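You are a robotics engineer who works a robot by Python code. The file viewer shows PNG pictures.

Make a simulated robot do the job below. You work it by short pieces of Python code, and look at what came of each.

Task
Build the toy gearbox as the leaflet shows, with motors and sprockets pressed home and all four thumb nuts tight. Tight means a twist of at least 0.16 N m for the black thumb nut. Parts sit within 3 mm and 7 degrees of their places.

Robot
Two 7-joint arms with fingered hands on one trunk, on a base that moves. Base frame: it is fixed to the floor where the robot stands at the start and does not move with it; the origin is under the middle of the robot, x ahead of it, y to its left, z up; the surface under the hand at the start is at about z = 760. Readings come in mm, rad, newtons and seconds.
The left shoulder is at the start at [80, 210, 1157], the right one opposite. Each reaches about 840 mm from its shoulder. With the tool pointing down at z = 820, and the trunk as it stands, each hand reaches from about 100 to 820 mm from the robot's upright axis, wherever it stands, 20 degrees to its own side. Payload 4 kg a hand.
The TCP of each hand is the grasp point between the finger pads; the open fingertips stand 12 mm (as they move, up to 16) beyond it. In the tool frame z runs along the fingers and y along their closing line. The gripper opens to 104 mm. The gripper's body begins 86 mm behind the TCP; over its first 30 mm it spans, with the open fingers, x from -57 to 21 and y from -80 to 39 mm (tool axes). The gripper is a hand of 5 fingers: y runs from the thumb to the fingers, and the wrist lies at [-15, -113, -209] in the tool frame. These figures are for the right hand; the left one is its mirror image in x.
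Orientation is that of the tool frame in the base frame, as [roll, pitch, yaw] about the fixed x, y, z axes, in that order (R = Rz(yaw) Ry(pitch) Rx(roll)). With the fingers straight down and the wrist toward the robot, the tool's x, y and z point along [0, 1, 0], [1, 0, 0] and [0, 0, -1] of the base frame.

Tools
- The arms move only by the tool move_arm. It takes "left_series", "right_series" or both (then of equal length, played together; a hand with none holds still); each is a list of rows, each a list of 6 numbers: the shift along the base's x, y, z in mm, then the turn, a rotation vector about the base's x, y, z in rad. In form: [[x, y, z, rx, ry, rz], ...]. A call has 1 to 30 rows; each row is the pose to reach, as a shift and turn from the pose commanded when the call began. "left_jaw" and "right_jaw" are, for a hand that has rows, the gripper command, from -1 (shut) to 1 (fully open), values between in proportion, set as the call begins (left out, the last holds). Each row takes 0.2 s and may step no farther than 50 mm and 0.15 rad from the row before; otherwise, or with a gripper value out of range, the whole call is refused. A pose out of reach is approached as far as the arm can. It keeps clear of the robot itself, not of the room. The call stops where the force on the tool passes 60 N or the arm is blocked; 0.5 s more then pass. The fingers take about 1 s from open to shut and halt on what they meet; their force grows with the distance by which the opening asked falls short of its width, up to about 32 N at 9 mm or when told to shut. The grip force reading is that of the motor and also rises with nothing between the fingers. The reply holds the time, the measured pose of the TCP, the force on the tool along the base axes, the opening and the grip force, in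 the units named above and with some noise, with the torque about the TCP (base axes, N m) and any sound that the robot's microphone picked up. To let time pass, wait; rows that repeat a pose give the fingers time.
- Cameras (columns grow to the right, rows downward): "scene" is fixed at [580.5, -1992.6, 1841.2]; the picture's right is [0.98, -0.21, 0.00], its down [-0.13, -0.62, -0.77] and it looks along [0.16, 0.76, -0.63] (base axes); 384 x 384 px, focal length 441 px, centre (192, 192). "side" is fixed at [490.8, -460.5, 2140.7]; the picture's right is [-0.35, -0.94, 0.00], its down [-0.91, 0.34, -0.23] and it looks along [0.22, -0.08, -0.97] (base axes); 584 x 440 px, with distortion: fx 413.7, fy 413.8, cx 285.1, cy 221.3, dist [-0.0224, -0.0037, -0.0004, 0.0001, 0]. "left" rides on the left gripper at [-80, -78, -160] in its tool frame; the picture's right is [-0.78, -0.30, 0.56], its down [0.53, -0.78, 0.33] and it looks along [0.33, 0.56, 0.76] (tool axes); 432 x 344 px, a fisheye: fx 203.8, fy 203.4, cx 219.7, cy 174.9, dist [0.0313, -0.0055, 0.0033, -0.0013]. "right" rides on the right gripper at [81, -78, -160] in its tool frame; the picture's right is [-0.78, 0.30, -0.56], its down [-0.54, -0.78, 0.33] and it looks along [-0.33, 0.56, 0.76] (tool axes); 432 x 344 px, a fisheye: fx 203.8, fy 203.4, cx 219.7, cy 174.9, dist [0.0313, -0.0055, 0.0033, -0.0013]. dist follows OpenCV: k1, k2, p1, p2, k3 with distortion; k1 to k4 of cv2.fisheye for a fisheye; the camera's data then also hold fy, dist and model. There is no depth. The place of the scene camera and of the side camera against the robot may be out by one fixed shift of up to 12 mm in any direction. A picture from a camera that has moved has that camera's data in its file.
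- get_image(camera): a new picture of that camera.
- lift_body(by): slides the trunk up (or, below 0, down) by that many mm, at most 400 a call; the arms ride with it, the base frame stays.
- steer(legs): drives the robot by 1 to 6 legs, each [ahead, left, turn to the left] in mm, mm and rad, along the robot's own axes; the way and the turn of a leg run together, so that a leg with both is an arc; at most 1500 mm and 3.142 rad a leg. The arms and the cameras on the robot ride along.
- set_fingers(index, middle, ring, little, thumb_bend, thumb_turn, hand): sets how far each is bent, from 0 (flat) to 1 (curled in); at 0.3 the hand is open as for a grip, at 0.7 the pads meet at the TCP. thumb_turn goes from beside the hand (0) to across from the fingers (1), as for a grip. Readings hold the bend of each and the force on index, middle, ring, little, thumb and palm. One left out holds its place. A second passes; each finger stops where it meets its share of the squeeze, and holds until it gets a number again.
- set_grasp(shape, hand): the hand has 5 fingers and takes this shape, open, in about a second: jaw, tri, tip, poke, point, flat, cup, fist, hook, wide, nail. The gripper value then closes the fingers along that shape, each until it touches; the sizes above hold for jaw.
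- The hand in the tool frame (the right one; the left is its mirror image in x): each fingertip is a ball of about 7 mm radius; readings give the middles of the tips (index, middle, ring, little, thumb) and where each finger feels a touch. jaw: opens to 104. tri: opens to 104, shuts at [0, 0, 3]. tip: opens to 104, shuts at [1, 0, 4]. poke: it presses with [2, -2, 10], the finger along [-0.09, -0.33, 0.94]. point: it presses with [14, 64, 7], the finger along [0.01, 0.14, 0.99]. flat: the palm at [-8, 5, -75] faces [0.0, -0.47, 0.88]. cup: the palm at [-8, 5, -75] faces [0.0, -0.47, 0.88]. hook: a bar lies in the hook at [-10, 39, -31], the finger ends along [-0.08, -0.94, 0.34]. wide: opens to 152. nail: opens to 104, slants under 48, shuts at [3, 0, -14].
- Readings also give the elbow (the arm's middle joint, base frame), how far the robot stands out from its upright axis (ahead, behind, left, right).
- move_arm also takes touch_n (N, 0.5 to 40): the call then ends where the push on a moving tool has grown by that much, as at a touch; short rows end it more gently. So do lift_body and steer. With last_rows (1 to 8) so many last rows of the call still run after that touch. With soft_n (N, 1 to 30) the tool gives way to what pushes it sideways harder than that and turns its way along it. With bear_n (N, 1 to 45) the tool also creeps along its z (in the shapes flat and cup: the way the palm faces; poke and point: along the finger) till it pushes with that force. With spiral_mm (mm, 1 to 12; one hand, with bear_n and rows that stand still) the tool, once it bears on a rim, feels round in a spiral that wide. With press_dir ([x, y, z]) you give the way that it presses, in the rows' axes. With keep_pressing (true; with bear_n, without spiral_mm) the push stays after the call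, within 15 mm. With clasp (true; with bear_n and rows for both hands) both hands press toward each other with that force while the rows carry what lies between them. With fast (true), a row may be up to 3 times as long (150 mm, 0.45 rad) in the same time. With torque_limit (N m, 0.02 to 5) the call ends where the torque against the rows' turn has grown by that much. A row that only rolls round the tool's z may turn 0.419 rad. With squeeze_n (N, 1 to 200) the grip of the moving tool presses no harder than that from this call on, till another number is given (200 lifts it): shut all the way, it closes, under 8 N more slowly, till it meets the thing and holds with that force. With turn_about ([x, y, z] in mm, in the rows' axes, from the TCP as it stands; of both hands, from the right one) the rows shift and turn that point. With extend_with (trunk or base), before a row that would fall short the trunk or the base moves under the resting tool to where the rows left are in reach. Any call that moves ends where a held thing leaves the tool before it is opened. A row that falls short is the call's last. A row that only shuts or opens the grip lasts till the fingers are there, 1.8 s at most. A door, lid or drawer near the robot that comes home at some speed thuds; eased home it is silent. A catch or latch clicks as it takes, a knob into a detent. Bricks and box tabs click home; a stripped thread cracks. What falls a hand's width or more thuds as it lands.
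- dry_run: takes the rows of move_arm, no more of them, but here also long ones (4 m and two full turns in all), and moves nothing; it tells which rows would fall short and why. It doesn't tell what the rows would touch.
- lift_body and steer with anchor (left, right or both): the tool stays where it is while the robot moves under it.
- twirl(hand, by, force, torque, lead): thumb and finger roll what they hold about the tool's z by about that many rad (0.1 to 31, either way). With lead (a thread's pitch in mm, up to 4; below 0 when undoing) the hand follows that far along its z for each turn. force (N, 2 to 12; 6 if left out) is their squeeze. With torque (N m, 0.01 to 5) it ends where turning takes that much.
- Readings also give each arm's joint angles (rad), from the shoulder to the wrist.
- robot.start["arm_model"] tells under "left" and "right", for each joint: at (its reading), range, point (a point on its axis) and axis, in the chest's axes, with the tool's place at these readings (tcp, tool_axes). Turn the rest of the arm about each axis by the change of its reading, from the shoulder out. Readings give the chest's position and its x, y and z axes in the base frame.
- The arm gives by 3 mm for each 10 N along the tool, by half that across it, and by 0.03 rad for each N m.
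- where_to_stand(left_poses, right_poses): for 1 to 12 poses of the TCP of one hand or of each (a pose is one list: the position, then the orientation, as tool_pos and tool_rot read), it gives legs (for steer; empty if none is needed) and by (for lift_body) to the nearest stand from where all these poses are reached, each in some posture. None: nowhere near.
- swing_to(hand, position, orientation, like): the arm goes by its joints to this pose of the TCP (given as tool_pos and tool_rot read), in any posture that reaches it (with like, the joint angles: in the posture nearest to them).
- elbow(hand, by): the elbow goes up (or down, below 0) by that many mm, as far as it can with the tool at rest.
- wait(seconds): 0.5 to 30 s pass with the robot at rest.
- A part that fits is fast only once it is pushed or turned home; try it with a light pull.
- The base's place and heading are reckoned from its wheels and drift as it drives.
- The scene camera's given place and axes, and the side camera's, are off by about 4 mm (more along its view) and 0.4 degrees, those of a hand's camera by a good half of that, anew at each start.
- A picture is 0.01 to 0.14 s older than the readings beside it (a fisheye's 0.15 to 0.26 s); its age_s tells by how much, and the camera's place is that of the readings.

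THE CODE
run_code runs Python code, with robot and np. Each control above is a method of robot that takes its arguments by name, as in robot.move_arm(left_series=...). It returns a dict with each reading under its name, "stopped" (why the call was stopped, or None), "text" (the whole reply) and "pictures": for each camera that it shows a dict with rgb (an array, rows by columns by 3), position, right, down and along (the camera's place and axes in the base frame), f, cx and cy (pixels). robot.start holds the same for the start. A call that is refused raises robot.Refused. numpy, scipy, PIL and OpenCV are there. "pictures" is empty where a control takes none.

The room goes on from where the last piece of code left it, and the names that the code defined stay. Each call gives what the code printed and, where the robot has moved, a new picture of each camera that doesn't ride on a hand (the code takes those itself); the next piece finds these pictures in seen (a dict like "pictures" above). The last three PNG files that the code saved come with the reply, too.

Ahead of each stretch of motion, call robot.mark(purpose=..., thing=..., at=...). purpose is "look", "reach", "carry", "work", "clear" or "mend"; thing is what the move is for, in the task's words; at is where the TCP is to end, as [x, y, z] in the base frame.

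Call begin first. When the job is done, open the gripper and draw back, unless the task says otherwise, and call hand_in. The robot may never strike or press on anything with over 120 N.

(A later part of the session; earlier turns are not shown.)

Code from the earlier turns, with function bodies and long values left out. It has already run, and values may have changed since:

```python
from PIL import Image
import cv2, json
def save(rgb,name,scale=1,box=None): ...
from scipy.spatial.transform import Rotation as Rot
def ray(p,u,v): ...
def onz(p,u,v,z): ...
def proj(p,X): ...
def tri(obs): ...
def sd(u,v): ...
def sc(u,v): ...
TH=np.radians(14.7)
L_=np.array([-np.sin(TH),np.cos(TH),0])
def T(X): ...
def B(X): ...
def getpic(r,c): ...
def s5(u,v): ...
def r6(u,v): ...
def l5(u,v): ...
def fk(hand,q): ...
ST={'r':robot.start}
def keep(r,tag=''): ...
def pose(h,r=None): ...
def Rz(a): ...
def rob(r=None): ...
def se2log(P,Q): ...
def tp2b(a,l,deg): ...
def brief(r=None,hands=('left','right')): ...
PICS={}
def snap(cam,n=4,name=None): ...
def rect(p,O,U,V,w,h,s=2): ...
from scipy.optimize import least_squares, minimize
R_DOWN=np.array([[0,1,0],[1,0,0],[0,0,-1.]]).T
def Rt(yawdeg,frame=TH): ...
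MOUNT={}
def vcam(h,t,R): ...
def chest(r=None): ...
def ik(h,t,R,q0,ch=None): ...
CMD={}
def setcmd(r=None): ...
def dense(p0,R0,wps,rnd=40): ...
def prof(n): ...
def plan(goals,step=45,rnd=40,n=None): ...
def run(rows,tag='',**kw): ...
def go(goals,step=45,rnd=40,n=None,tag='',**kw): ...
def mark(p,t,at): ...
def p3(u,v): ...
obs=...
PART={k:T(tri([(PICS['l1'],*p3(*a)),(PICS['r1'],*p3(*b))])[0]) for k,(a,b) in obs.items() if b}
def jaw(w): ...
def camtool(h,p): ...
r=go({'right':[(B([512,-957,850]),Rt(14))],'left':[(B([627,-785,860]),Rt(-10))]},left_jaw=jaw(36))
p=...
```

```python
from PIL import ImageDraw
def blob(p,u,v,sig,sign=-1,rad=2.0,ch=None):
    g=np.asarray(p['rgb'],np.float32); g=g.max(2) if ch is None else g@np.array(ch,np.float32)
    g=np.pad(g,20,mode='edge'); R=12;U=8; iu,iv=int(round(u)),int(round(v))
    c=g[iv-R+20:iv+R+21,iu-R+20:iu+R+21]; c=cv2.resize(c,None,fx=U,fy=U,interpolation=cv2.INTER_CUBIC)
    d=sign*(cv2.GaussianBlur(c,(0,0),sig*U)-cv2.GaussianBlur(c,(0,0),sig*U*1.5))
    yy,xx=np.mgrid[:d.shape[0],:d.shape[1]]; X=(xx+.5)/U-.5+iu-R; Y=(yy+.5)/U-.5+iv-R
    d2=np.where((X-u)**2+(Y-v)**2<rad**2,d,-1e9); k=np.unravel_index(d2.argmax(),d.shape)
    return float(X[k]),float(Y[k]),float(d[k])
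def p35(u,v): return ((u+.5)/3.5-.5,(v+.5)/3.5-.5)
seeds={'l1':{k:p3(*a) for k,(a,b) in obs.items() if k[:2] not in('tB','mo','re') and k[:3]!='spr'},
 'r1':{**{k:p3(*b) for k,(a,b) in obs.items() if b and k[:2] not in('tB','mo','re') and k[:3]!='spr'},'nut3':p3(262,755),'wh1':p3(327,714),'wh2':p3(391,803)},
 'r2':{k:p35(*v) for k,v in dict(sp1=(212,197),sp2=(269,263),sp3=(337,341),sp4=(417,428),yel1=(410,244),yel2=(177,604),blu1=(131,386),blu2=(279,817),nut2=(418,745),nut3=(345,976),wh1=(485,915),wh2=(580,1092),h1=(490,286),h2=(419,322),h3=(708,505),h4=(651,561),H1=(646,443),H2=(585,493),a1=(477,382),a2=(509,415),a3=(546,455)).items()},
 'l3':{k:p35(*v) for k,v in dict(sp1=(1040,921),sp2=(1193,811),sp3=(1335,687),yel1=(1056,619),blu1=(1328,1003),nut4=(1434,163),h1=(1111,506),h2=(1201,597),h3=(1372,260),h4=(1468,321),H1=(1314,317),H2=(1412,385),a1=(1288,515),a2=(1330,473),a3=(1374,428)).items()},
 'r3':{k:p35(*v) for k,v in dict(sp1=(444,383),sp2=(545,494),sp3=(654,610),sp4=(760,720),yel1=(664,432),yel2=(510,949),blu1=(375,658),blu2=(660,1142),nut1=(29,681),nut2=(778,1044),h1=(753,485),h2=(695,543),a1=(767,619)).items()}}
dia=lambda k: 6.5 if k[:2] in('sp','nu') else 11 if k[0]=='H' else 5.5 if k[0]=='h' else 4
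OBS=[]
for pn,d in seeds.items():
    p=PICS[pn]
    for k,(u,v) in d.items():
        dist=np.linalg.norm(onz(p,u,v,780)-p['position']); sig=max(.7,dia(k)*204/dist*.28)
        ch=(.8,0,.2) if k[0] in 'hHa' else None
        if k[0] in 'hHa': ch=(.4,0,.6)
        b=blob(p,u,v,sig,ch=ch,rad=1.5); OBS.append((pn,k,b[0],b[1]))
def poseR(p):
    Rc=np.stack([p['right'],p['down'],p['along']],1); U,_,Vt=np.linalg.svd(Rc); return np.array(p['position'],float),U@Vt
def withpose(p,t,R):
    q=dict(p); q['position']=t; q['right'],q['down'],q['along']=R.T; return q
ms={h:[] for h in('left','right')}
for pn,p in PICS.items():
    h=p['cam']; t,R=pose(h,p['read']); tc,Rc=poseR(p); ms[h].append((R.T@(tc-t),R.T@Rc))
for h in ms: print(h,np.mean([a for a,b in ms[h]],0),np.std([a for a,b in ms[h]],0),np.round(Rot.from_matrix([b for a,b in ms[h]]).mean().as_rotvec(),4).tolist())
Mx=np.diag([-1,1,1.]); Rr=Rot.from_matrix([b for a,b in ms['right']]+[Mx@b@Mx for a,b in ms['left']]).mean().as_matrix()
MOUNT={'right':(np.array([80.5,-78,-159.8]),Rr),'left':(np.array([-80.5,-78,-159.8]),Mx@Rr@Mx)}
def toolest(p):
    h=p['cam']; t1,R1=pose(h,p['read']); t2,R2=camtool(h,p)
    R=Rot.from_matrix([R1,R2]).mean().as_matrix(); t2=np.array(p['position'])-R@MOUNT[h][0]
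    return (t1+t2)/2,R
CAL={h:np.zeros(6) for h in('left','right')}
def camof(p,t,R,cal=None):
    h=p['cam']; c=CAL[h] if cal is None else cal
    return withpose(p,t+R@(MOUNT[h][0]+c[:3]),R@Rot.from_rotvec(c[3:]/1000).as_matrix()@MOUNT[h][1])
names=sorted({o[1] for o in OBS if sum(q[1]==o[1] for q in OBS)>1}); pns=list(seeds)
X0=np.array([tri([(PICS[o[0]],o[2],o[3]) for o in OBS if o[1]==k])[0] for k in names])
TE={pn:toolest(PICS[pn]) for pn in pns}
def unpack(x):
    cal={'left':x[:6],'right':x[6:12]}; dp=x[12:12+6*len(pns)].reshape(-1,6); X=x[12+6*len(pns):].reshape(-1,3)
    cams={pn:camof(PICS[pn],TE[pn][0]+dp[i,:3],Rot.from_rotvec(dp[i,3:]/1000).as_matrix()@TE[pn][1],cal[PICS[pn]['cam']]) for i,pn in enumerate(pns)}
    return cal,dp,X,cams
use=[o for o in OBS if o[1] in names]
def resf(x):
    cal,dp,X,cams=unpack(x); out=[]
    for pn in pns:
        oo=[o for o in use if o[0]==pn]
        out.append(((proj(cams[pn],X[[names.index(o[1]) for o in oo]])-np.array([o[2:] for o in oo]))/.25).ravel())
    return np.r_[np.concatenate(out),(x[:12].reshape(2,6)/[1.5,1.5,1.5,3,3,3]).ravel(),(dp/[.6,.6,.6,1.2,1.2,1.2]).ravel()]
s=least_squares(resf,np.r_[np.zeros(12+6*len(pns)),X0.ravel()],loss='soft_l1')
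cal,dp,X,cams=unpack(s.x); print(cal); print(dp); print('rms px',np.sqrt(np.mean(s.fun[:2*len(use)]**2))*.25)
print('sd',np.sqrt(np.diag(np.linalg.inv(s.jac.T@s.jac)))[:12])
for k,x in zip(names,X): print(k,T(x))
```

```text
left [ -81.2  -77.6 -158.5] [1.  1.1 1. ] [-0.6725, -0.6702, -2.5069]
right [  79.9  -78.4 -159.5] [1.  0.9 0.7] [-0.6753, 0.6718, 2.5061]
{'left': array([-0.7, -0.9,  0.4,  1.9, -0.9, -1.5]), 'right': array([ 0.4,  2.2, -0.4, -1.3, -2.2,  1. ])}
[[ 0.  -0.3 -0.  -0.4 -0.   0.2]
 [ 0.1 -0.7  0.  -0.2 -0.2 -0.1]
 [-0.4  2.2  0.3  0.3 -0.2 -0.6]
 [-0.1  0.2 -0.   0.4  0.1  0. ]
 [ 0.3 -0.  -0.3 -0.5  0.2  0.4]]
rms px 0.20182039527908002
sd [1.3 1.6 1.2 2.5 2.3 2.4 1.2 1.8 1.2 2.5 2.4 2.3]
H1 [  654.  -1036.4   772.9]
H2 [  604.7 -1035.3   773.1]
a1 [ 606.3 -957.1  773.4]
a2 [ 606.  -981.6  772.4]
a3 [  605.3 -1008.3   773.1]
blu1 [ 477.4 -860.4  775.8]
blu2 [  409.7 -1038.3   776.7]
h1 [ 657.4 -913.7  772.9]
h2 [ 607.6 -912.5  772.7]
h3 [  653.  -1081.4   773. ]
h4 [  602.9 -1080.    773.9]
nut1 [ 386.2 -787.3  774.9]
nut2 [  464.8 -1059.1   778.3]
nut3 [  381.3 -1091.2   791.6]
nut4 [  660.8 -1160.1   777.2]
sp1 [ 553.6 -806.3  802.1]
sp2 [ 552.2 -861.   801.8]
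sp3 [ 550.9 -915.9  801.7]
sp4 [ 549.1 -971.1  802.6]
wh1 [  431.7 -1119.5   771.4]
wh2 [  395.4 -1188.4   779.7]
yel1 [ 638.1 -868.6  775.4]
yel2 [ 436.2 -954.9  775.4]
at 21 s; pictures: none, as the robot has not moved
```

```python
CAL={h:cal[h].copy() for h in cal}; TC=dict(cams); FEAT={k:x for k,x in zip(names,X)}
def rays(p,box,ss=3):
    u0,v0,u1,v1=box
    uu,vv=np.meshgrid(u0-.5+(np.arange((u1-u0)*ss)+.5)/ss,v0-.5+(np.arange((v1-v0)*ss)+.5)/ss)
    K=np.array([[p['f'],0,p['cx']],[0,p['fy'],p['cy']],[0,0,1.]])
    xy=cv2.fisheye.undistortPoints(np.stack([uu,vv],-1).reshape(-1,1,2),K,np.array(p['dist'],float).reshape(4,1)).reshape(uu.shape+(2,))
    d=xy[...,:1]*p['right']+xy[...,1:]*p['down']+p['along']; return d/np.linalg.norm(d,axis=-1,keepdims=True)
def render(o,D,cyls):
    # cyl: (x,y,z0,z1,r,rhole,labside,labtop,labhole)
    tb=np.full(D.shape[:2],1e9); lab=np.zeros(D.shape[:2],np.int16); a=D[...,0]**2+D[...,1]**2+1e-12
    for x,y,z0,z1,r,rh,ls,lt,lh in cyls:
        ox,oy=o[0]-x,o[1]-y; b=ox*D[...,0]+oy*D[...,1]; disc=b*b-a*(ox*ox+oy*oy-r*r)
        t=(-b-np.sqrt(np.maximum(disc,0)))/a; z=o[2]+t*D[...,2]; m=(disc>0)&(z>z0)&(z<z1)&(t<tb)&(t>0); tb[m]=t[m]; lab[m]=ls
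        t=(z1-o[2])/D[...,2]; q=(ox+t*D[...,0])**2+(oy+t*D[...,1])**2; m=(q<r*r)&(t<tb)&(t>0); tb[m]=t[m]; lab[m]=lt
        if rh>0: lab[m&(q<rh*rh)]=lh
    return lab
BLUR={'left':1.0,'right':.55}
class View:
    def __init__(s,p,pts,pad=4,ss=4,wt=None):
        uv=proj(p,pts); s.box=(max(0,int(uv[:,0].min())-pad),max(0,int(uv[:,1].min())-pad),min(432,int(uv[:,0].max())+pad+1),min(344,int(uv[:,1].max())+pad+1))
        s.p=p; s.ss=ss; s.D=rays(p,s.box,ss); b=s.box; s.I=np.asarray(p['rgb'],float)[b[1]:b[3],b[0]:b[2]]
        h,w=s.I.shape[:2]; yy,xx=np.mgrid[:h,:w]; s.xx=xx/w-.5; s.yy=yy/h-.5; s.W=np.ones((h,w)) if wt is None else wt[b[1]:b[3],b[0]:b[2]]
    def fit(s,cyls,img=False):
        lab=render(s.p['position'],s.D,cyls); h,w=s.I.shape[:2]; nl=max(max(c[6:]) for c in cyls)+1; cols=[]
        for l in range(nl):
            m=cv2.GaussianBlur((lab==l).astype(np.float32).reshape(h,s.ss,w,s.ss).mean((1,3)),(0,0),BLUR[s.p['cam']]); cols.append(m)
        cols+=[cols[0]*s.xx,cols[0]*s.yy]
        A=np.stack([c.ravel() for c in cols],1); W=s.W.reshape(-1,1); Y=s.I.reshape(-1,3)
        co=np.linalg.solve((A*W).T@(A*W)+1e-4*np.eye(A.shape[1]),(A*W).T@(Y*W))
        return (A@co).reshape(h,w,3) if img else ((A@co-Y)*W).ravel()
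def lm(f,x0,step=.25,it=12,prior=None):
    x=np.array(x0,float); xs=x.copy(); lam=1e-2; step=np.broadcast_to(step,x.shape)
    def g(x):
        r=f(x); r=np.sign(r)*np.sqrt(2*15*15*(np.sqrt(1+(r/15)**2)-1))
        return r if prior is None else np.r_[r,(x-xs)/prior*20]
    r=g(x)
    for i in range(it):
        J=np.stack([(g(x+step[k]*e)-g(x-step[k]*e))/(2*step[k]) for k,e in enumerate(np.eye(len(x)))],1); H=J.T@J
        for k in range(6):
            dx=-np.linalg.solve(H+lam*np.diag(np.diag(H))+1e-6*np.eye(len(x)),J.T@r); r2=g(x+dx)
            if r2@r2<r@r: x=x+dx; r=r2; lam/=4; break
            lam*=6
        else: break
        if np.abs(dx).max()<.01: break
    return x,np.sqrt(np.mean(r*r))
def bbox(c,r,z0,z1): return np.array([[c[0]+r*np.cos(t),c[1]+r*np.sin(t),z] for t in np.linspace(0,6.3,16) for z in(z0,z1)])
def sheet(ims,name,H=260):
    ims=[cv2.resize(np.clip(i,0,255).astype(np.uint8),(int(H*i.shape[1]/i.shape[0]),H),interpolation=cv2.INTER_CUBIC) for i in ims]
    rows=[[]]
    for i in ims:
        if sum(j.shape[1] for j in rows[-1])+i.shape[1]>1600: rows.append([])
        rows[-1].append(i)
    rows=[np.hstack(r) for r in rows]; W=max(r.shape[1] for r in rows)
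    Image.fromarray(np.vstack([np.pad(r,((0,2),(0,W-r.shape[1]),(0,0))) for r in rows])).save(name)
def m_motor(x): return [(x[0],x[1],x[2],x[2]+3,x[5],0,5,5,5),(x[0],x[1],x[2]+3,x[3],x[5],0,1,2,2),(x[0],x[1],x[3],x[4],x[6],0,3,4,4)]
def m_gear(x): return [(x[0],x[1],x[2],x[3],x[5],0,1,2,2),(x[0],x[1],x[3],x[4],x[6],x[7],3,4,5)]
def m_tube(x): return [(x[0],x[1],x[2],x[3],x[4],x[5],1,2,3)]
ims=[]; FIT={}
for k,mod,x0,vs in [('motor2',m_motor,[762,792,800,11,4.5],['r2','r3','l1']),('motor1',m_motor,[762,792,800,11,4.5],['r2','r3','l3']),('sp2',m_tube,[762,802,5.5,3],['r2','r3','l3']),('sp3',m_tube,[762,802,5.5,3],['r2','r3','l3']),
   ('yel1',m_gear,[762,766,775,17,6,2],['r2','r3','l3']),('yel2',m_gear,[762,766,775,17,6,2],['r2','r3','l1']),('blu1',m_gear,[762,766,775,19,6,2],['r2','r3','l3']),('nut2',m_tube,[762,776,11,3],['r2','r3','l1']),
   ('red1',m_gear,[762,766,785,19,5.5,0],['r2','r1','l1']),('spr1',m_gear,[762,766,770,16,8,5],['r3','r1','l1']),('wh1',m_gear,[762,766,775,14,6,2],['r2','r1'])]:
    c=FEAT[k] if k in FEAT else B(PART[k]); rr=max(x0[2:4]) if mod is m_tube and False else (x0[2] if mod is m_tube else x0[3])
    V=[View(TC[v],bbox(c,rr+1,760,x0[1] if mod is m_tube else x0[2])) for v in vs]
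    x,e=lm(lambda x:np.concatenate([v.fit(mod(x)) for v in V]),np.r_[c[:2],x0],prior=4.,it=20); FIT[k]=x
    print(k,T([x[0],x[1],0])[:2],x[2:],round(e,1))
    for v in V[:2]: ims+=[v.I,v.fit(mod(x),True)]
sheet(ims,'fit.png',190)
```

```text
motor2 [ 512.8 -958.7] [764.6 791.5 801.3  11.7   5.4] 8.3
motor1 [ 626.3 -786.4] [765.1 791.4 800.5  12.3   5.4] 15.2
sp2 [ 552.2 -861. ] [762.  801.5   6.3   3.2] 6.4
sp3 [ 550.8 -915.7] [760.9 801.5   6.4   3.2] 5.1
yel1 [ 637.7 -868.5] [760.6 766.8 776.8  18.5   7.3   0.8] 7.2
yel2 [ 436.1 -955.1] [755.7 767.1 777.9  18.3   7.5   1.9] 8.0
blu1 [ 477.4 -860.4] [760.9 766.4 776.6  21.2   7.2   1.5] 6.2
nut2 [  464.7 -1059.7] [766.9 777.1  12.5   3.2] 5.2
red1 [  527.1 -1033.2] [763.  765.6 786.   21.7   6.2   1.1] 4.6
spr1 [ 409.2 -881.8] [759.8 768.6 771.9  17.4   5.7   5.6] 10.7
wh1 [  431.7 -1119.6] [761.5 766.7 771.8  15.4   6.1   1.7] 9.4
at 21 s; pictures: fit.png
```

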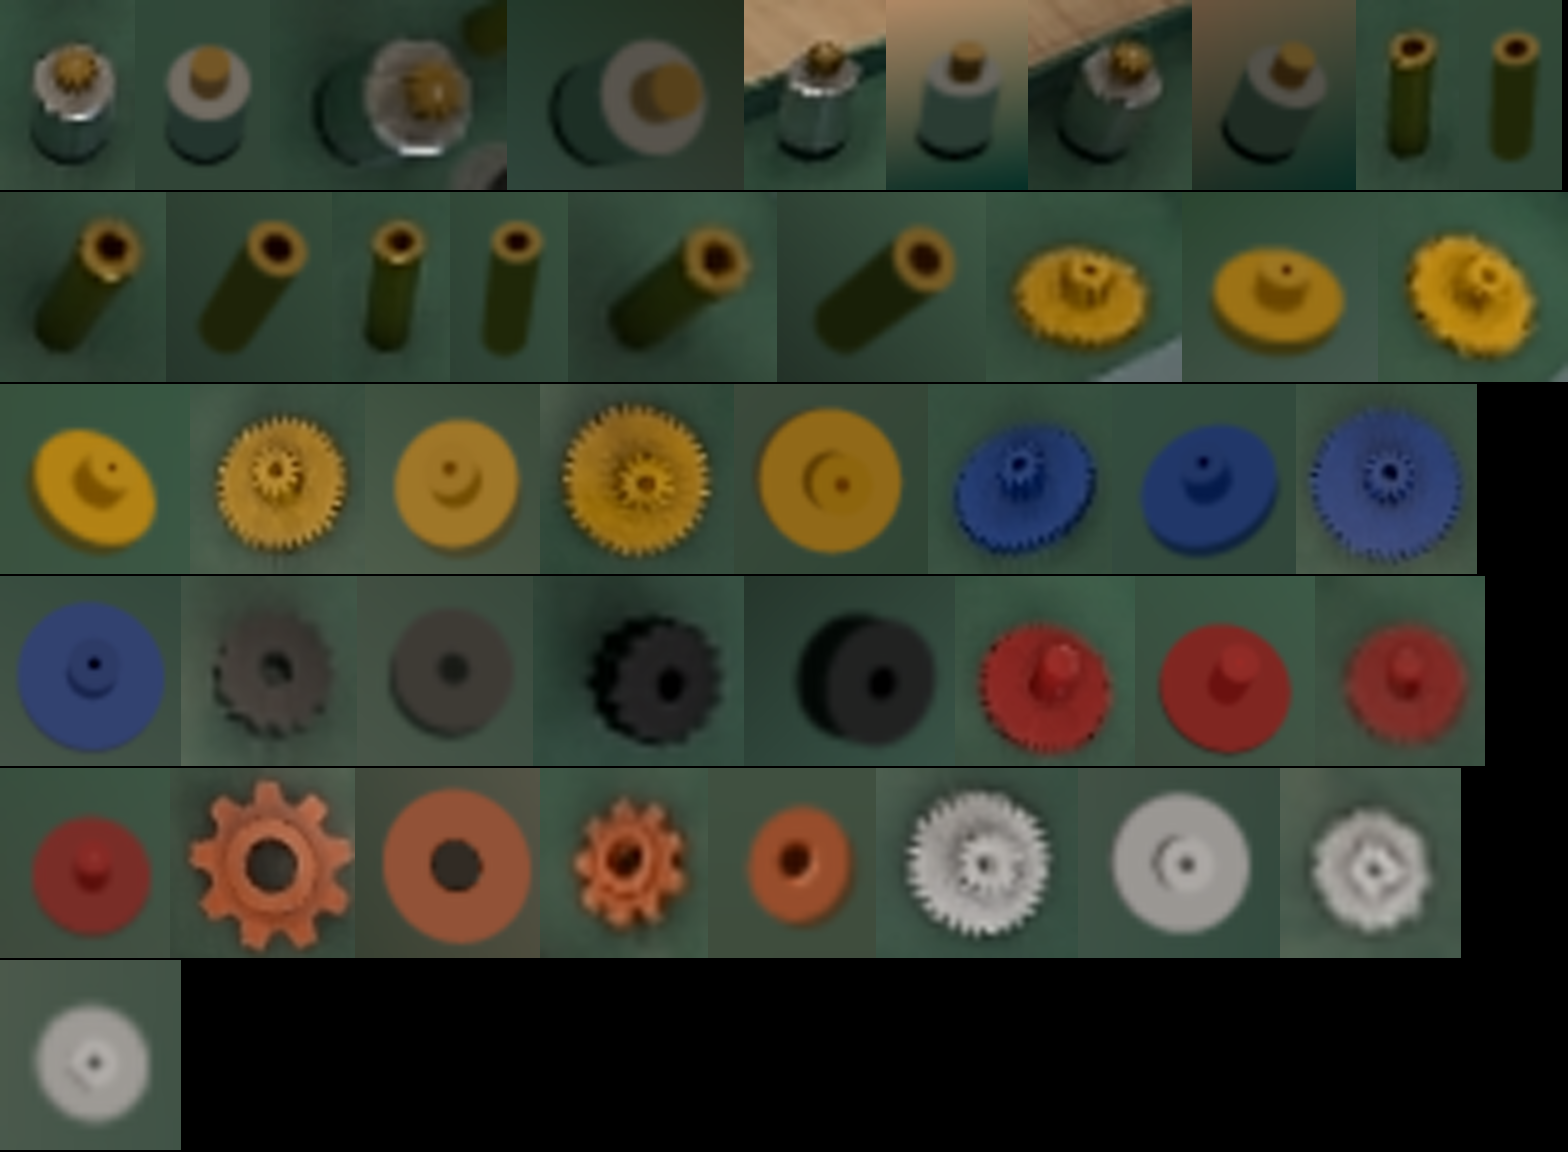

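```python
def circ(c,r,n=None,k=48):
    n=np.array([0,0,1.]) if n is None else np.array(n,float)/np.linalg.norm(n)
    e1=np.cross(n,[1,.1,0]); e1/=np.linalg.norm(e1); e2=np.cross(n,e1); t=np.linspace(0,2*np.pi,k)[:,None]
    return np.array(c,float)+r*(np.cos(t)*e1+np.sin(t)*e2)
def over(p,curves,ctr,half=45,s=8,gam=.8,cols=None):
    u,v=proj(p,ctr)[0]; box=(int(u)-half,int(v)-half,int(u)+half,int(v)+half)
    im=Image.fromarray((np.clip(np.asarray(p['rgb'])/255.,0,1)**gam*255).astype(np.uint8)).crop(box).resize((2*half*s,2*half*s),Image.BICUBIC); d=ImageDraw.Draw(im)
    for i,c in enumerate(curves):
        q=(proj(p,c)-box[:2]+.5)*s-.5; col=(cols[i] if cols else (0,255,255))
        if len(q)==1: d.ellipse([q[0,0]-2,q[0,1]-2,q[0,0]+2,q[0,1]+2],fill=col)
        else: d.line([tuple(x) for x in q],fill=col,width=1)
    return np.array(im)
TP={pn:(TE[pn][0]+dp[i,:3],Rot.from_rotvec(dp[i,3:]/1000).as_matrix()@TE[pn][1]) for i,pn in enumerate(pns)}
def tipcurves(p,h,t,R,rd):
    return [circ(t+R@np.array(rd[h+'_fingertips'][i]),7,t+R@np.array(rd[h+'_fingertips'][i])-p['position']) for i in (0,4)]
rd=PICS['l3']['read']; ims=[]
for pn,hn in (('l3','l3'),('r3','r3'),('r3','l3')):
    h=PICS[hn]['cam']; ims.append(over(TC[pn],tipcurves(TC[pn],h,*TP[hn],rd),TP[hn][0]+[0,0,-3],half=45 if pn==hn else 30,s=8 if pn==hn else 12))
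sheet(ims,'fit.png',720)
for k in('l3','r3'): print(T(TP[k][0]))
```

```text
[ 626.7 -786.6  859.8]
[ 509.8 -957.2  849.9]
at 21 s; pictures: fit.png
```

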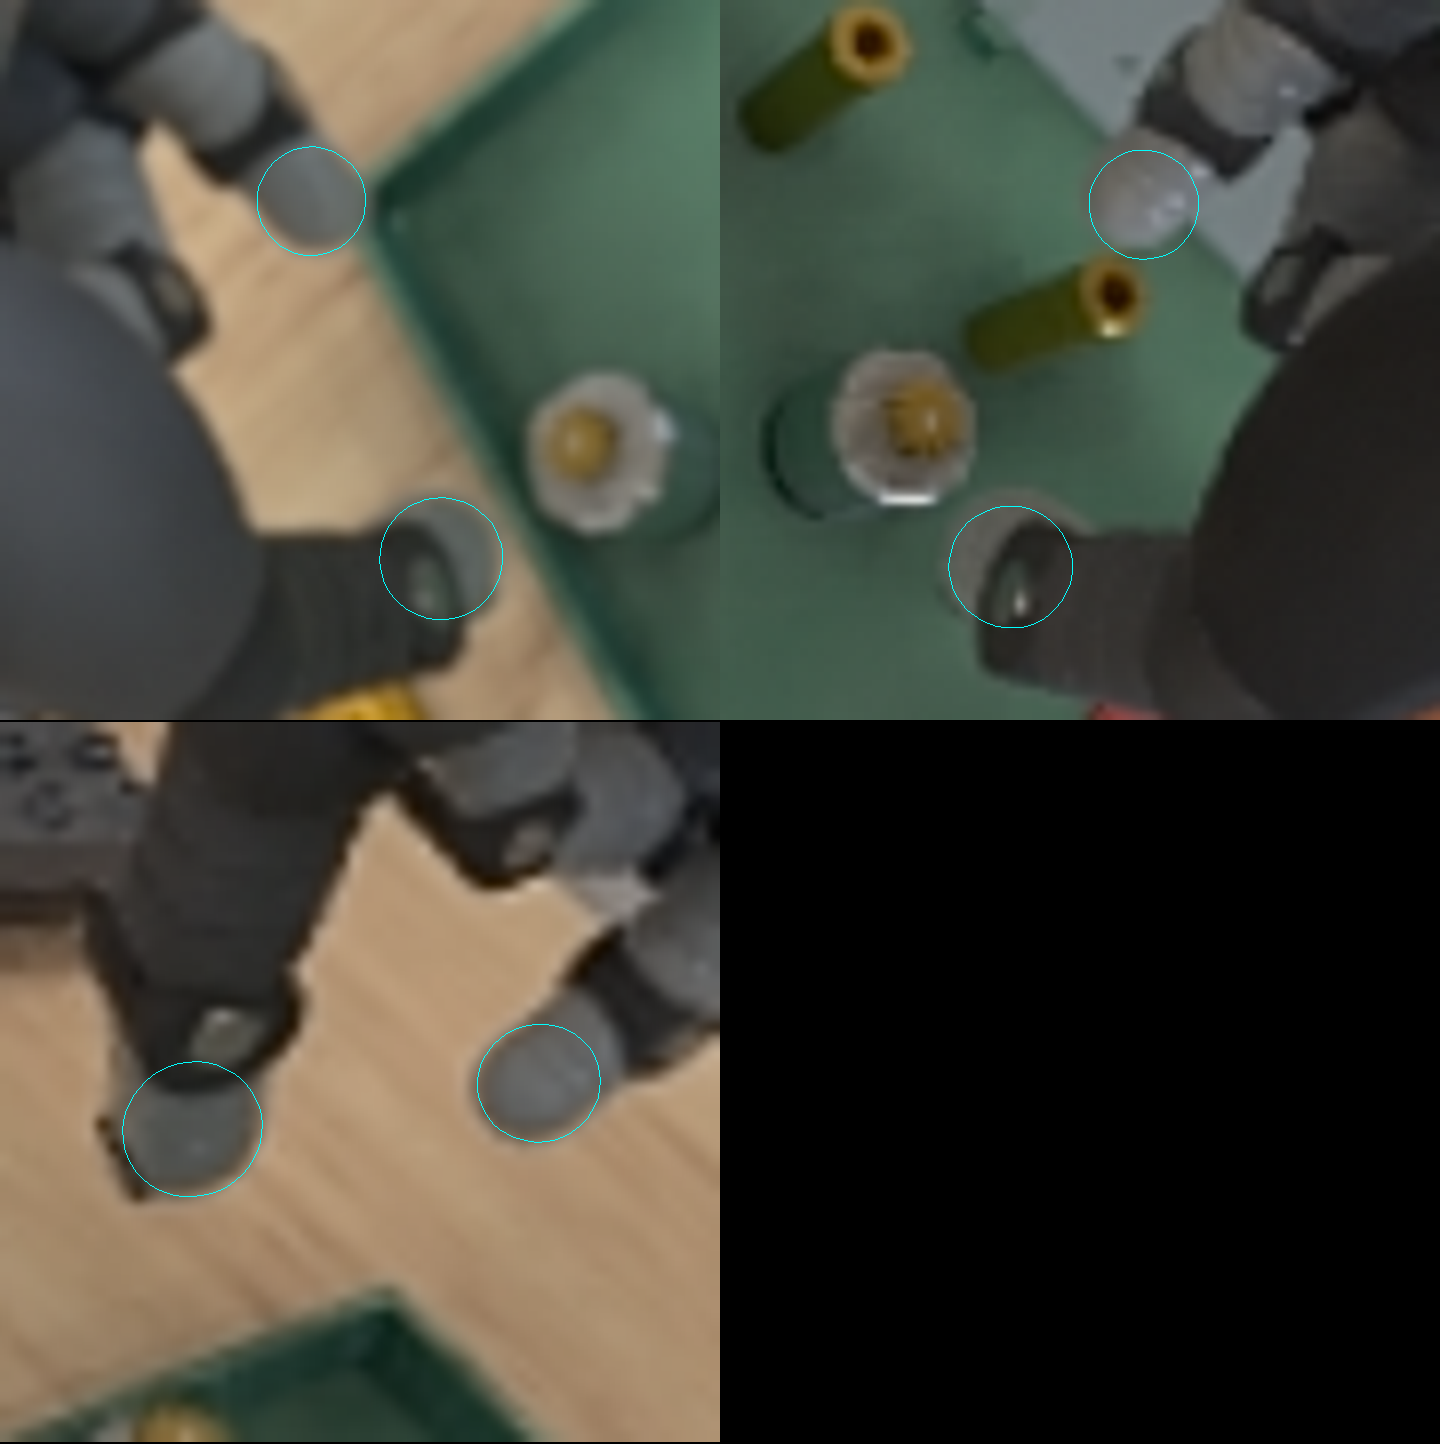

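```python
def tipobs(pn,i,dx,dy):
    h=PICS[pn]['cam']; t,R=TP[pn]; return proj(TC[pn],t+R@np.array(rd[h+'_fingertips'][i]))[0]+np.array([dx,dy])/8
TIPO={'right':[tipobs('r3',0,-2,-8),tipobs('r3',4,0,-9)],'left':[tipobs('l3',0,1,-4),tipobs('l3',4,0,-1)]}
TIPN=np.array([[0,25,3.6],[0,-25.8,3.0]])
def resf2(x):
    cal=unpack(x)[0]; e=[]
    for h in cal:
        c=camof(PICS[h[0]+'3'],np.zeros(3),np.eye(3),cal[h]); e.append(((proj(c,TIPN)-np.array(TIPO[h]))/.45).ravel())
    return np.r_[resf(x),np.concatenate(e)]
s=least_squares(resf2,s.x,loss='soft_l1'); cal,dp,X,cams=unpack(s.x); print(cal); print(dp, s.fun[-8:])
old=dict(FEAT); CAL={h:cal[h].copy() for h in cal}; TC=dict(cams); FEAT={k:x for k,x in zip(names,X)}
TP={pn:(TE[pn][0]+dp[i,:3],Rot.from_rotvec(dp[i,3:]/1000).as_matrix()@TE[pn][1]) for i,pn in enumerate(pns)}
sh=np.mean([FEAT[k]-old[k] for k in ('sp1','sp2','sp3','sp4','yel1','h1','h2')],0); print('shift',sh)
goals={}
for h,k,pn in (('left','motor1','l3'),('right','motor2','r3')):
    tgt=np.array([FIT[k][0],FIT[k][1],791.3])+sh
    goals[h]=[(CMD[h][0]+(tgt-TP[pn][0])*[1,1,.3],CMD[h][1]),(CMD[h][0]+tgt-TP[pn][0],CMD[h][1])]; print(h,T(tgt),T(TP[pn][0]))
mark('reach','motors',goals['right'][-1][0])
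r=go(goals,step=20,rnd=15); brief()
ims=[]
for h in ('left','right'):
    p=snap(h,4,h[0]+'4'); t,R=toolest(p); c=camof(p,t,R); print(T(t))
    ims.append(over(c,tipcurves(c,h,t,R,r)+[circ(t+R@[0,0,z],12) for z in (0,28)],t))
sheet(ims,'fit.png',720)
```

```text
{'left': array([-0.5, -1.5, -0.2,  2.1, -1.3, -1.8]), 'right': array([ 0.1,  1.4, -1. , -1.5, -2.2,  0.7])}
[[ 0.1 -0.4  0.  -0.5 -0.1  0.2]
 [ 0.2 -0.7  0.  -0.1 -0.3 -0.1]
 [-0.4  2.4  0.3  0.3 -0.2 -0.6]
 [-0.1 -0.1 -0.1  0.3  0.1  0.1]
 [ 0.2  0.3 -0.3 -0.5  0.3  0.4]] [ 0.2  0.3 -0.6 -0.  -0.2 -0.   0.6  0.3]
shift [-0.7 -0.2  0.4]
left [ 625.6 -786.5  791.7] [ 626.6 -786.9  859.8]
right [ 512.1 -958.7  791.7] [ 509.8 -956.9  849.8]
t 22.7 stopped None robot [263.9, -957.1, 0.261] chest z 1283.4
  left T [ 624.6 -785.3  792.3] rot [3.137, 0.005, 1.656] F [-0.1, 0.2, -0.2] w 34.9 gf 0.0 ff [0.0, 0.1, 0.0, 0.0, 0.1, 0.1] elb [ 212.4 -773.9 1010.8]
  right T [ 513.3 -958.8  792.3] rot [3.141, 0.002, 2.067] F [-1.3, -0.1, 0.2] w 35.6 gf 0.1 ff [0.1, 0.1, 0.1, 0.0, 0.0, 0.0] elb [  188.2 -1214.4   999.8]
[ 624.7 -786.3  791.5]
[ 512.8 -958.8  791.6]
at 23 s; pictures: scene, side, fit.png
```

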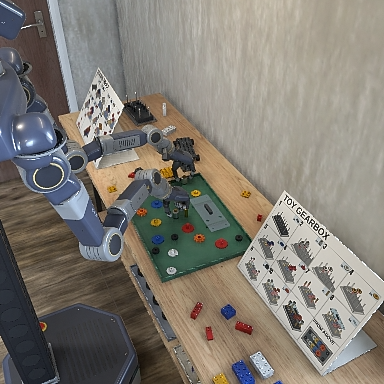

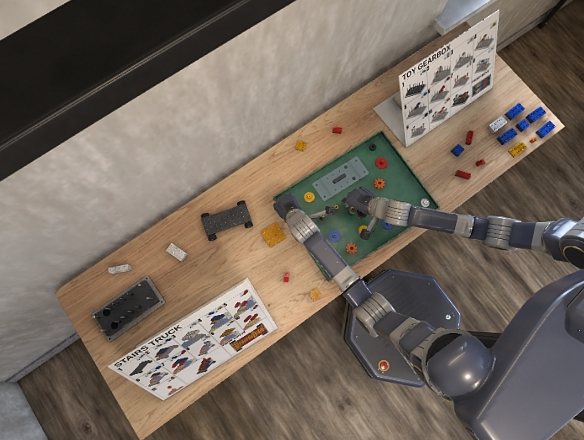

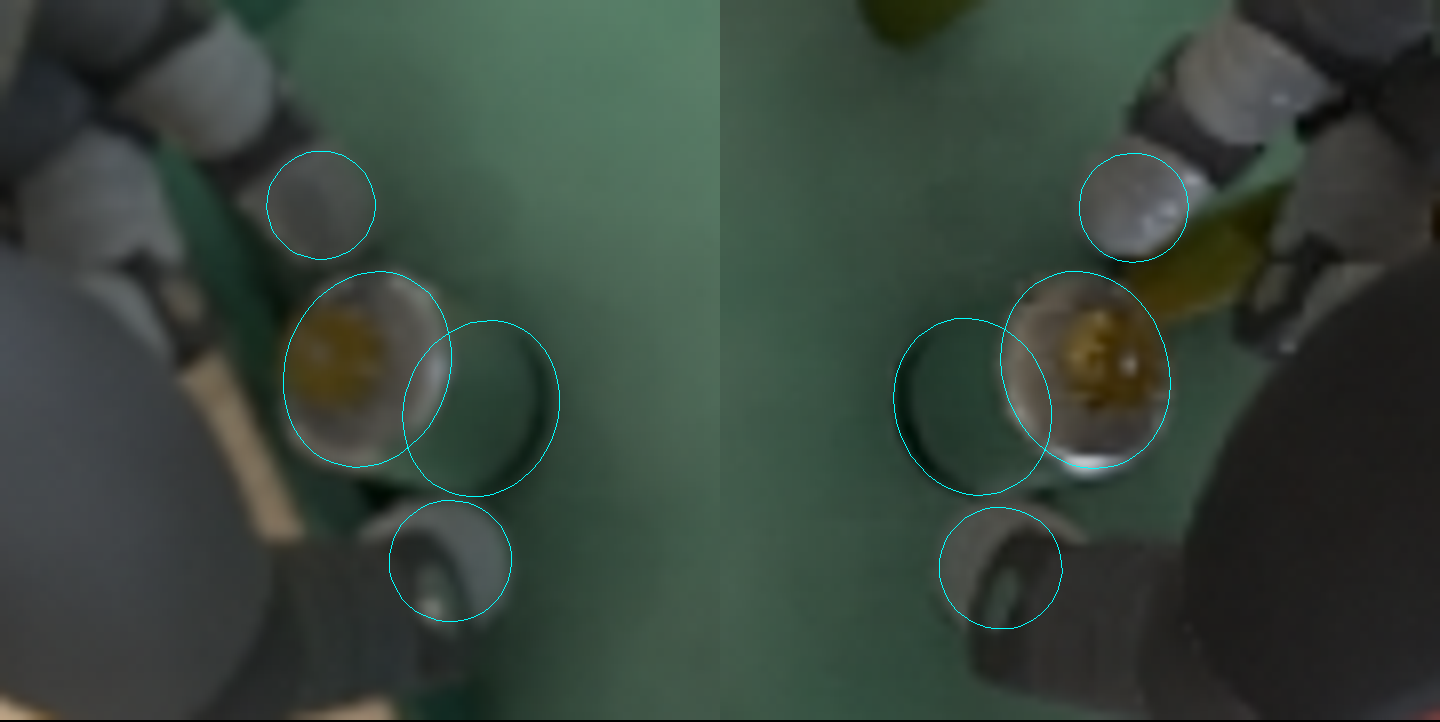

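```python
Z6=[[0,0,0,0,0,0]]
r=run({'left':Z6,'right':Z6},left_jaw=-1,right_jaw=-1,squeeze_n=16); brief(); print(r['left_fingertips'],r['right_fingertips']); print(r['text'][-600:])
def heldview(name,extra=lambda h,t,R:[],hands=('left','right'),half=45):
    ims=[]
    for h in hands:
        p=snap(h,4,h[0]+name); t,R=toolest(p); c=camof(p,t,R)
        ims.append(over(c,tipcurves(c,h,t,R,ST['r'])+extra(h,t,R),t,half=half,gam=.7))
    sheet(ims,'fit.png',720)
heldview('5',lambda h,t,R:[circ(t+R@[0,0,z],12,R[:,2]) for z in (0,28)])
```

```text
t 24.2 stopped None robot [263.9, -957.1, 0.261] chest z 1283.4
  left T [ 625.  -785.8  792.3] rot [3.137, 0.005, 1.656] F [-0.8, 0.3, -0.8] w 17.6 gf 15.9 ff [15.2, 0.0, 0.1, 0.0, 15.1, 0.0] elb [ 212.4 -773.9 1010.8]
  right T [ 513.2 -958.9  792.4] rot [3.139, 0.002, 2.067] F [0.0, -1.0, -0.4] w 17.5 gf 16.2 ff [14.5, 0.0, 0.0, 0.0, 14.6, 0.1] elb [  188.3 -1211.5   997.8]
[[-2.7, 15.2, 4.0], [8.9, -3.7, -52.6], [24.7, -7.2, -61.1], [36.3, -7.0, -67.3], [0.3, -18.4, 2.0]] [[2.1, 14.0, 4.0], [-8.9, -3.4, -53.2], [-25.1, -7.0, -61.4], [-35.6, -7.5, -66.7], [-0.2, -18.4, 2.5]]
35.6, -7.5, -66.7], [-0.2, -18.4, 2.5]]
right_touch: [[1.7, 10.8, 3.7], -, -, -, [0.5, -12.5, 2.6]]
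right_joint angles: [-0.058, 0.363, -0.744, 1.239, -0.133, -0.965, 0.646]
right_elbow: [489.6, -1124.1, 997.8]
left joints allow a turn about the tool's z of: [1.047, -1.745]
right joints allow a turn about the tool's z of: [1.571, -1.92]
trunk travel left (down, up): [-660.0, 180.0]
robot x, y, heading: [263.9, -957.1, 0.261]
stands out: [658.0, 270.0, 284.0, 288.0]
chest position: [268.5, -957.7, 1283.4]
chest axes: [[0.9658, 0.2592, -0.0026], [-0.2592, 0.9658, -0.0004], [0.0024, 0.0011, 1.0]]
at 24 s; pictures: scene, side, fit.png
```

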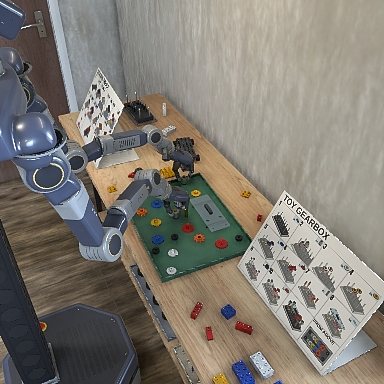

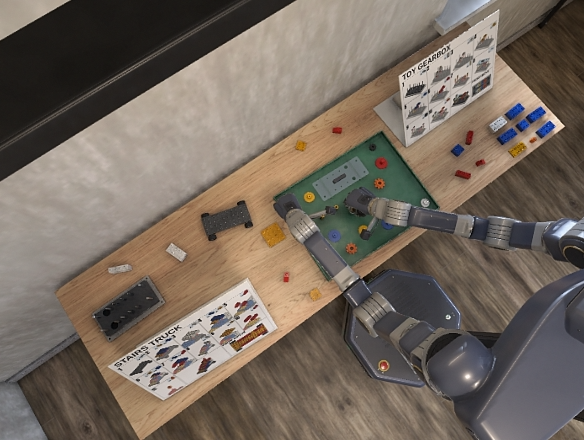

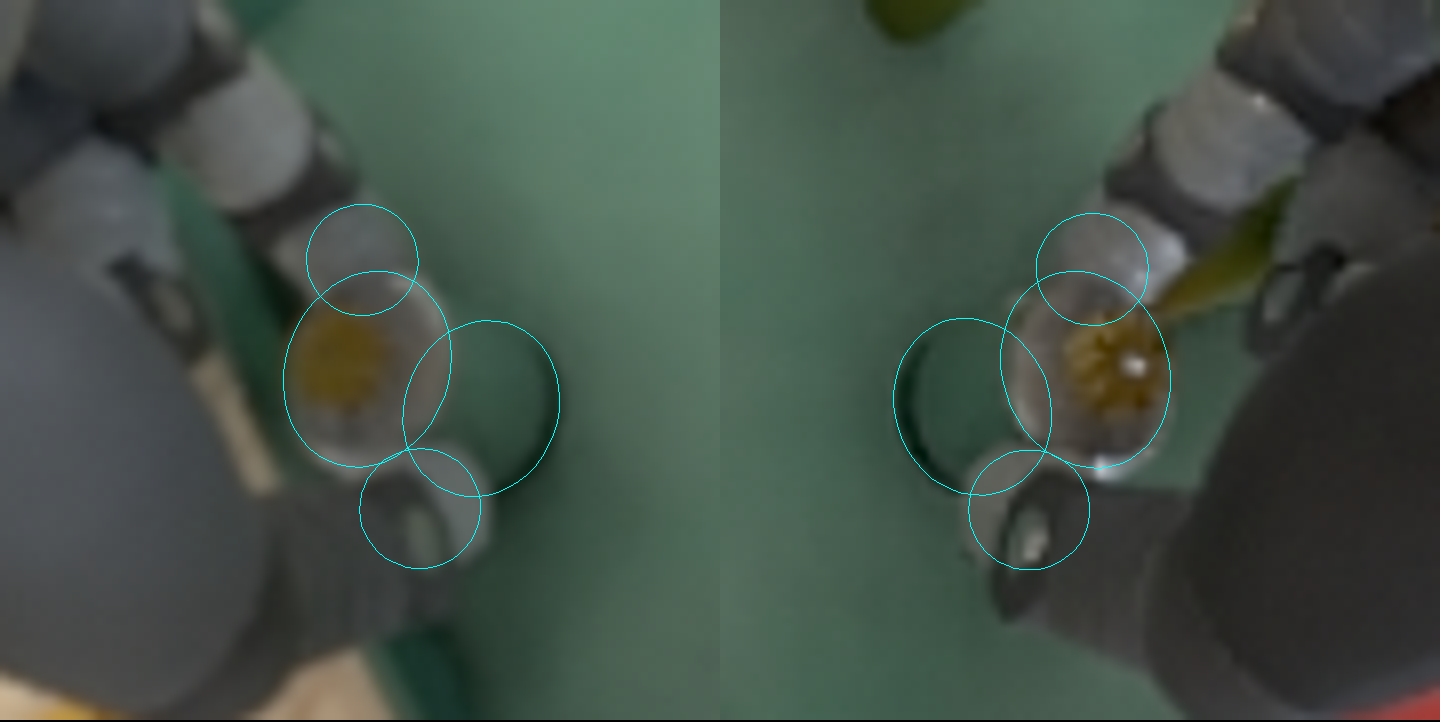

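```python
FEATW={k:T(v) for k,v in FEAT.items()}
for k in FIT:
    if k not in FEATW: FEATW[k]=T(np.r_[FIT[k][:2],776]+sh)
def carry(h,z=890):
    q=rob(); s_=1 if h=='left' else -1
    return np.array([q[0],q[1],0])+Rz(q[2])@np.array([280,200*s_,z]),Rz(q[2])@R_DOWN
goals={h:[(CMD[h][0]+[0,0,95],CMD[h][1]),carry(h)] for h in('left','right')}
rows=plan(goals,45,50); print(robot.dry_run(left_series=rows['left'].tolist(),right_series=rows['right'].tolist())['text'][:300])
mark('carry','motors',B([707,-115,800]))
r=run(rows); brief(); print(r['stands out'],r['left_joint angles'],r['right_joint angles'])
LEAF=np.array([np.array([375,-120,763])*(1-u)*(1-v)+np.array([526,-128,1020])*u*(1-v)+np.array([504,-555,1020])*u*v+np.array([350,-540,763])*(1-u)*v for u in np.linspace(0,1,25) for v in np.linspace(0,1,35)])
def se2exp(P,leg,f=1):
    a,b,th=np.array(leg)*f
    V=np.eye(2) if abs(th)<1e-6 else np.array([[np.sin(th),-(1-np.cos(th))],[1-np.cos(th),np.sin(th)]])/th
    return np.r_[P[:2]+Rz(P[2])[:2,:2]@V@[a,b],P[2]+th]
def handpts(h):
    s_=1 if h=='right' else -1
    return np.array([[0,0,0,12],[0,0,25,14],[0,35,-25,12],[0,52,-55,14],[-40*s_,45,-55,14],[-40*s_,10,-50,14],[0,-35,-30,14],[0,-40,-70,22],[-15*s_,10,-95,42],[-15*s_,-40,-125,45],[-15*s_,-75,-165,45],[-15*s_,-113,-209,48],[81*s_,-78,-160,25]],float)
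PT=np.array([13,-993,0.]); PM=np.array([20,20,0.]); PB=np.array([475,305,np.radians(-72)])
for P,Q in((PT,PM),(PM,PB)):
    leg=se2log(P,Q); out=[]
    for f in np.linspace(0,1,21):
        S=se2exp(P,leg,f); d=[]
        for h in('left','right'):
            hp=handpts(h); X=np.r_[S[:2],0]+(np.array([280,200 if h=='left' else -200,890])+hp[:,:3]@R_DOWN.T)@Rz(S[2]).T
            d.append((np.linalg.norm(X[:,None]-LEAF[None],axis=2).min(1)-hp[:,3]).min())
        out.append([np.hypot(S[0]-440,S[1]+80)-285,np.hypot(S[0]-318,S[1]-5),680-S[1]-285]+d)
    print(np.round(leg,2),np.min(out,0))
heldview('6',lambda h,t,R:[circ(t+R@[0,0,z],12,R[:,2]) for z in (0,28)])
```

```text
every row is in reach
left fingertips at the last pose, as now bent (base frame): [[498.0, -692.0, 886.0], [477.0, -686.0, 943.0], [470.0, -671.0, 951.0], [467.0, -660.0, 957.0], [465.0, -698.0, 888.0]]
right fingertips at the last pose, as now bent (base frame): [[597.0, -1074.0, 886.0], [584.0, -1
t 27.9 stopped None robot [263.9, -957.1, 0.261] chest z 1285.8
  left T [ 290.4 -791.6  890.7] rot [3.139, 0.001, 1.83] F [0.1, 0.4, -0.3] w 17.5 gf 16.0 ff [14.8, 0.0, 0.0, 0.0, 14.7, 0.0] elb [-119.1 -799.6 1078.6]
  right T [  291.  -1190.1   890.8] rot [-3.14, 0.002, 1.831] F [0.1, 0.5, 0.1] w 16.0 gf 16.0 ff [14.4, 0.0, 0.0, 0.0, 14.4, 0.1] elb [ -119.4 -1163.3  1078.2]
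[321.0, 270.0, 279.0, 287.0] [0.075, -0.733, 0.0, 2.318, 0.058, -0.939, -0.094] [0.22, -0.745, -0.087, 2.32, 0.052, -0.941, -0.19]
[   7. 1013.    0.] [135.7 298.4 375.   82.8  80.7]
[214.4 532.4  -1.3] [101.  256.7  88.9 280.8  82.6]
at 28 s; pictures: scene, side, fit.png
```

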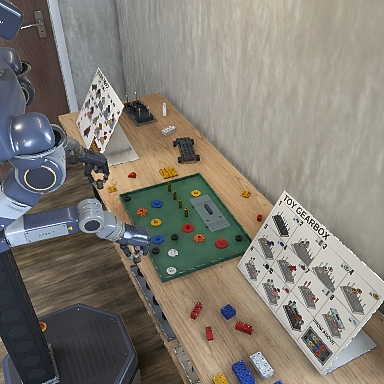

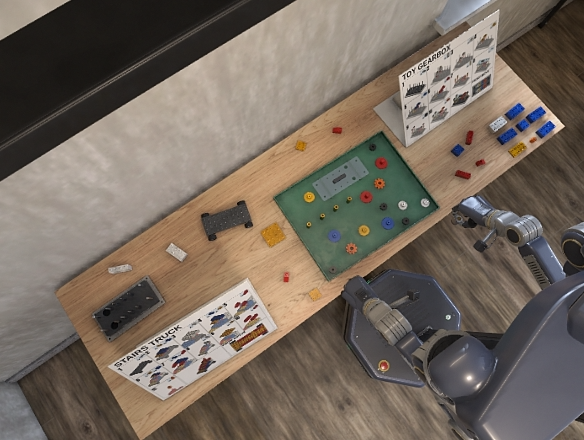

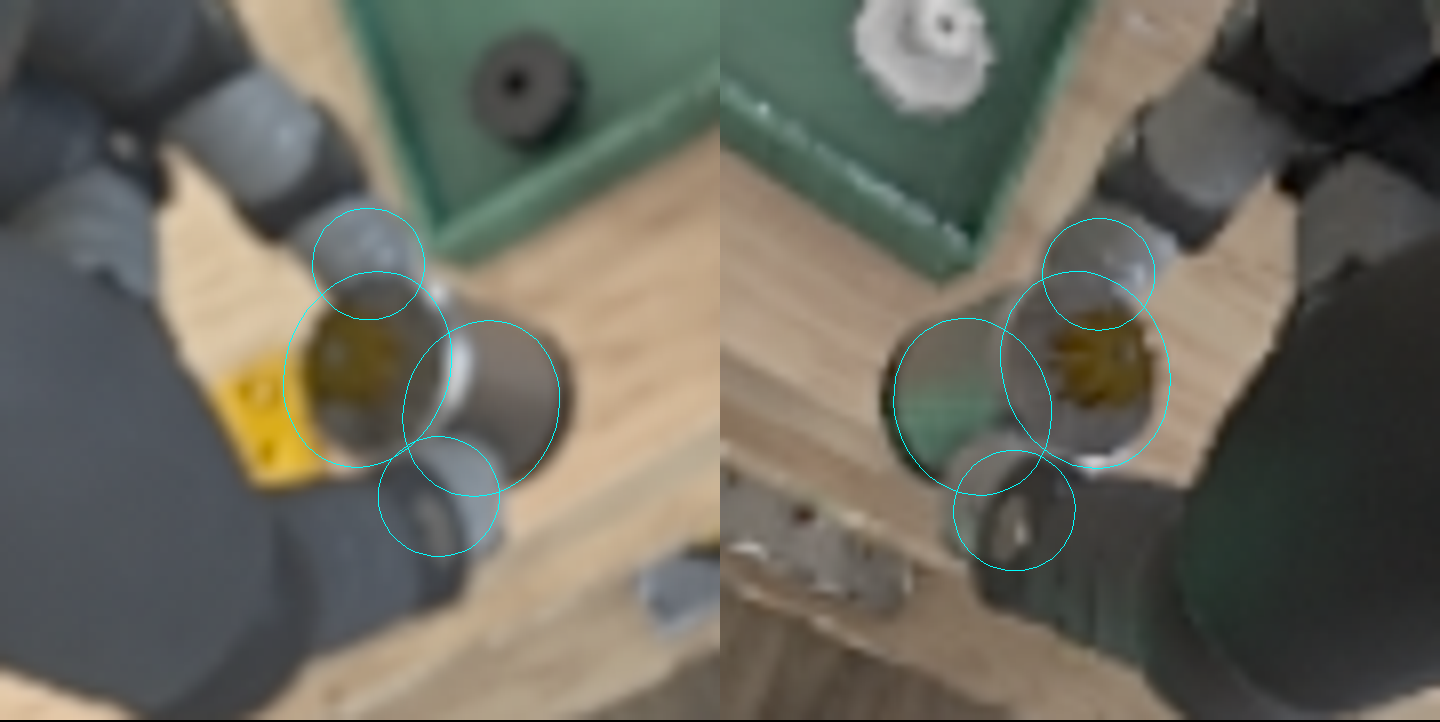

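```python
WF={'th':TH,'d':np.zeros(3)}
def B(X): return Rz(WF['th'])@np.array(X,float)+WF['d']
def T(X): return (np.array(X,float)-WF['d'])@Rz(WF['th'])
def Rt(yawdeg): return Rz(WF['th']+np.radians(yawdeg))@R_DOWN
def robW(): q=rob(); return np.r_[T([q[0],q[1],0])[:2],q[2]-WF['th']]
print(robW())
legs=[se2log(robW(),PM),se2log(PM,PB)]; print(legs)
r=keep(robot.steer(legs=legs)); setcmd(); brief(); print(robW(),np.degrees(robW()[2]))
pl=snap('left',6,'l7'); pr=snap('right',6,'r7'); save(pl['rgb'],'l.png',3); save(pr['rgb'],'r.png',3)
```

```text
[  12.4 -992.7    0. ]
[[9.856314531560457, 1012.7201458271929, -0.004436599956833653], [214.4160697650123, 532.354717280176, -1.2566370614359172]]
t 36.5 stopped None robot [378.6, 427.7, -1.011] chest z 1285.0
  left T [748.3 114.4 891.7] rot [3.141, -0.001, 0.557] F [-0.7, 0.5, -0.1] w 16.7 gf 16.5 ff [14.2, 0.0, 0.1, 0.0, 14.1, 0.1] elb [ 619.5  504.9 1078.2]
  right T [367.1  -2.7 890. ] rot [3.141, -0.005, 0.559] F [0.0, 0.1, -1.0] w 16.0 gf 16.1 ff [14.4, 0.0, 0.0, 0.0, 14.4, 0.1] elb [ 276.3  396.3 1082. ]
[474.7 317.6  -1.3] -72.62603308772623
at 37 s; pictures: scene, side, l.png, r.png
```

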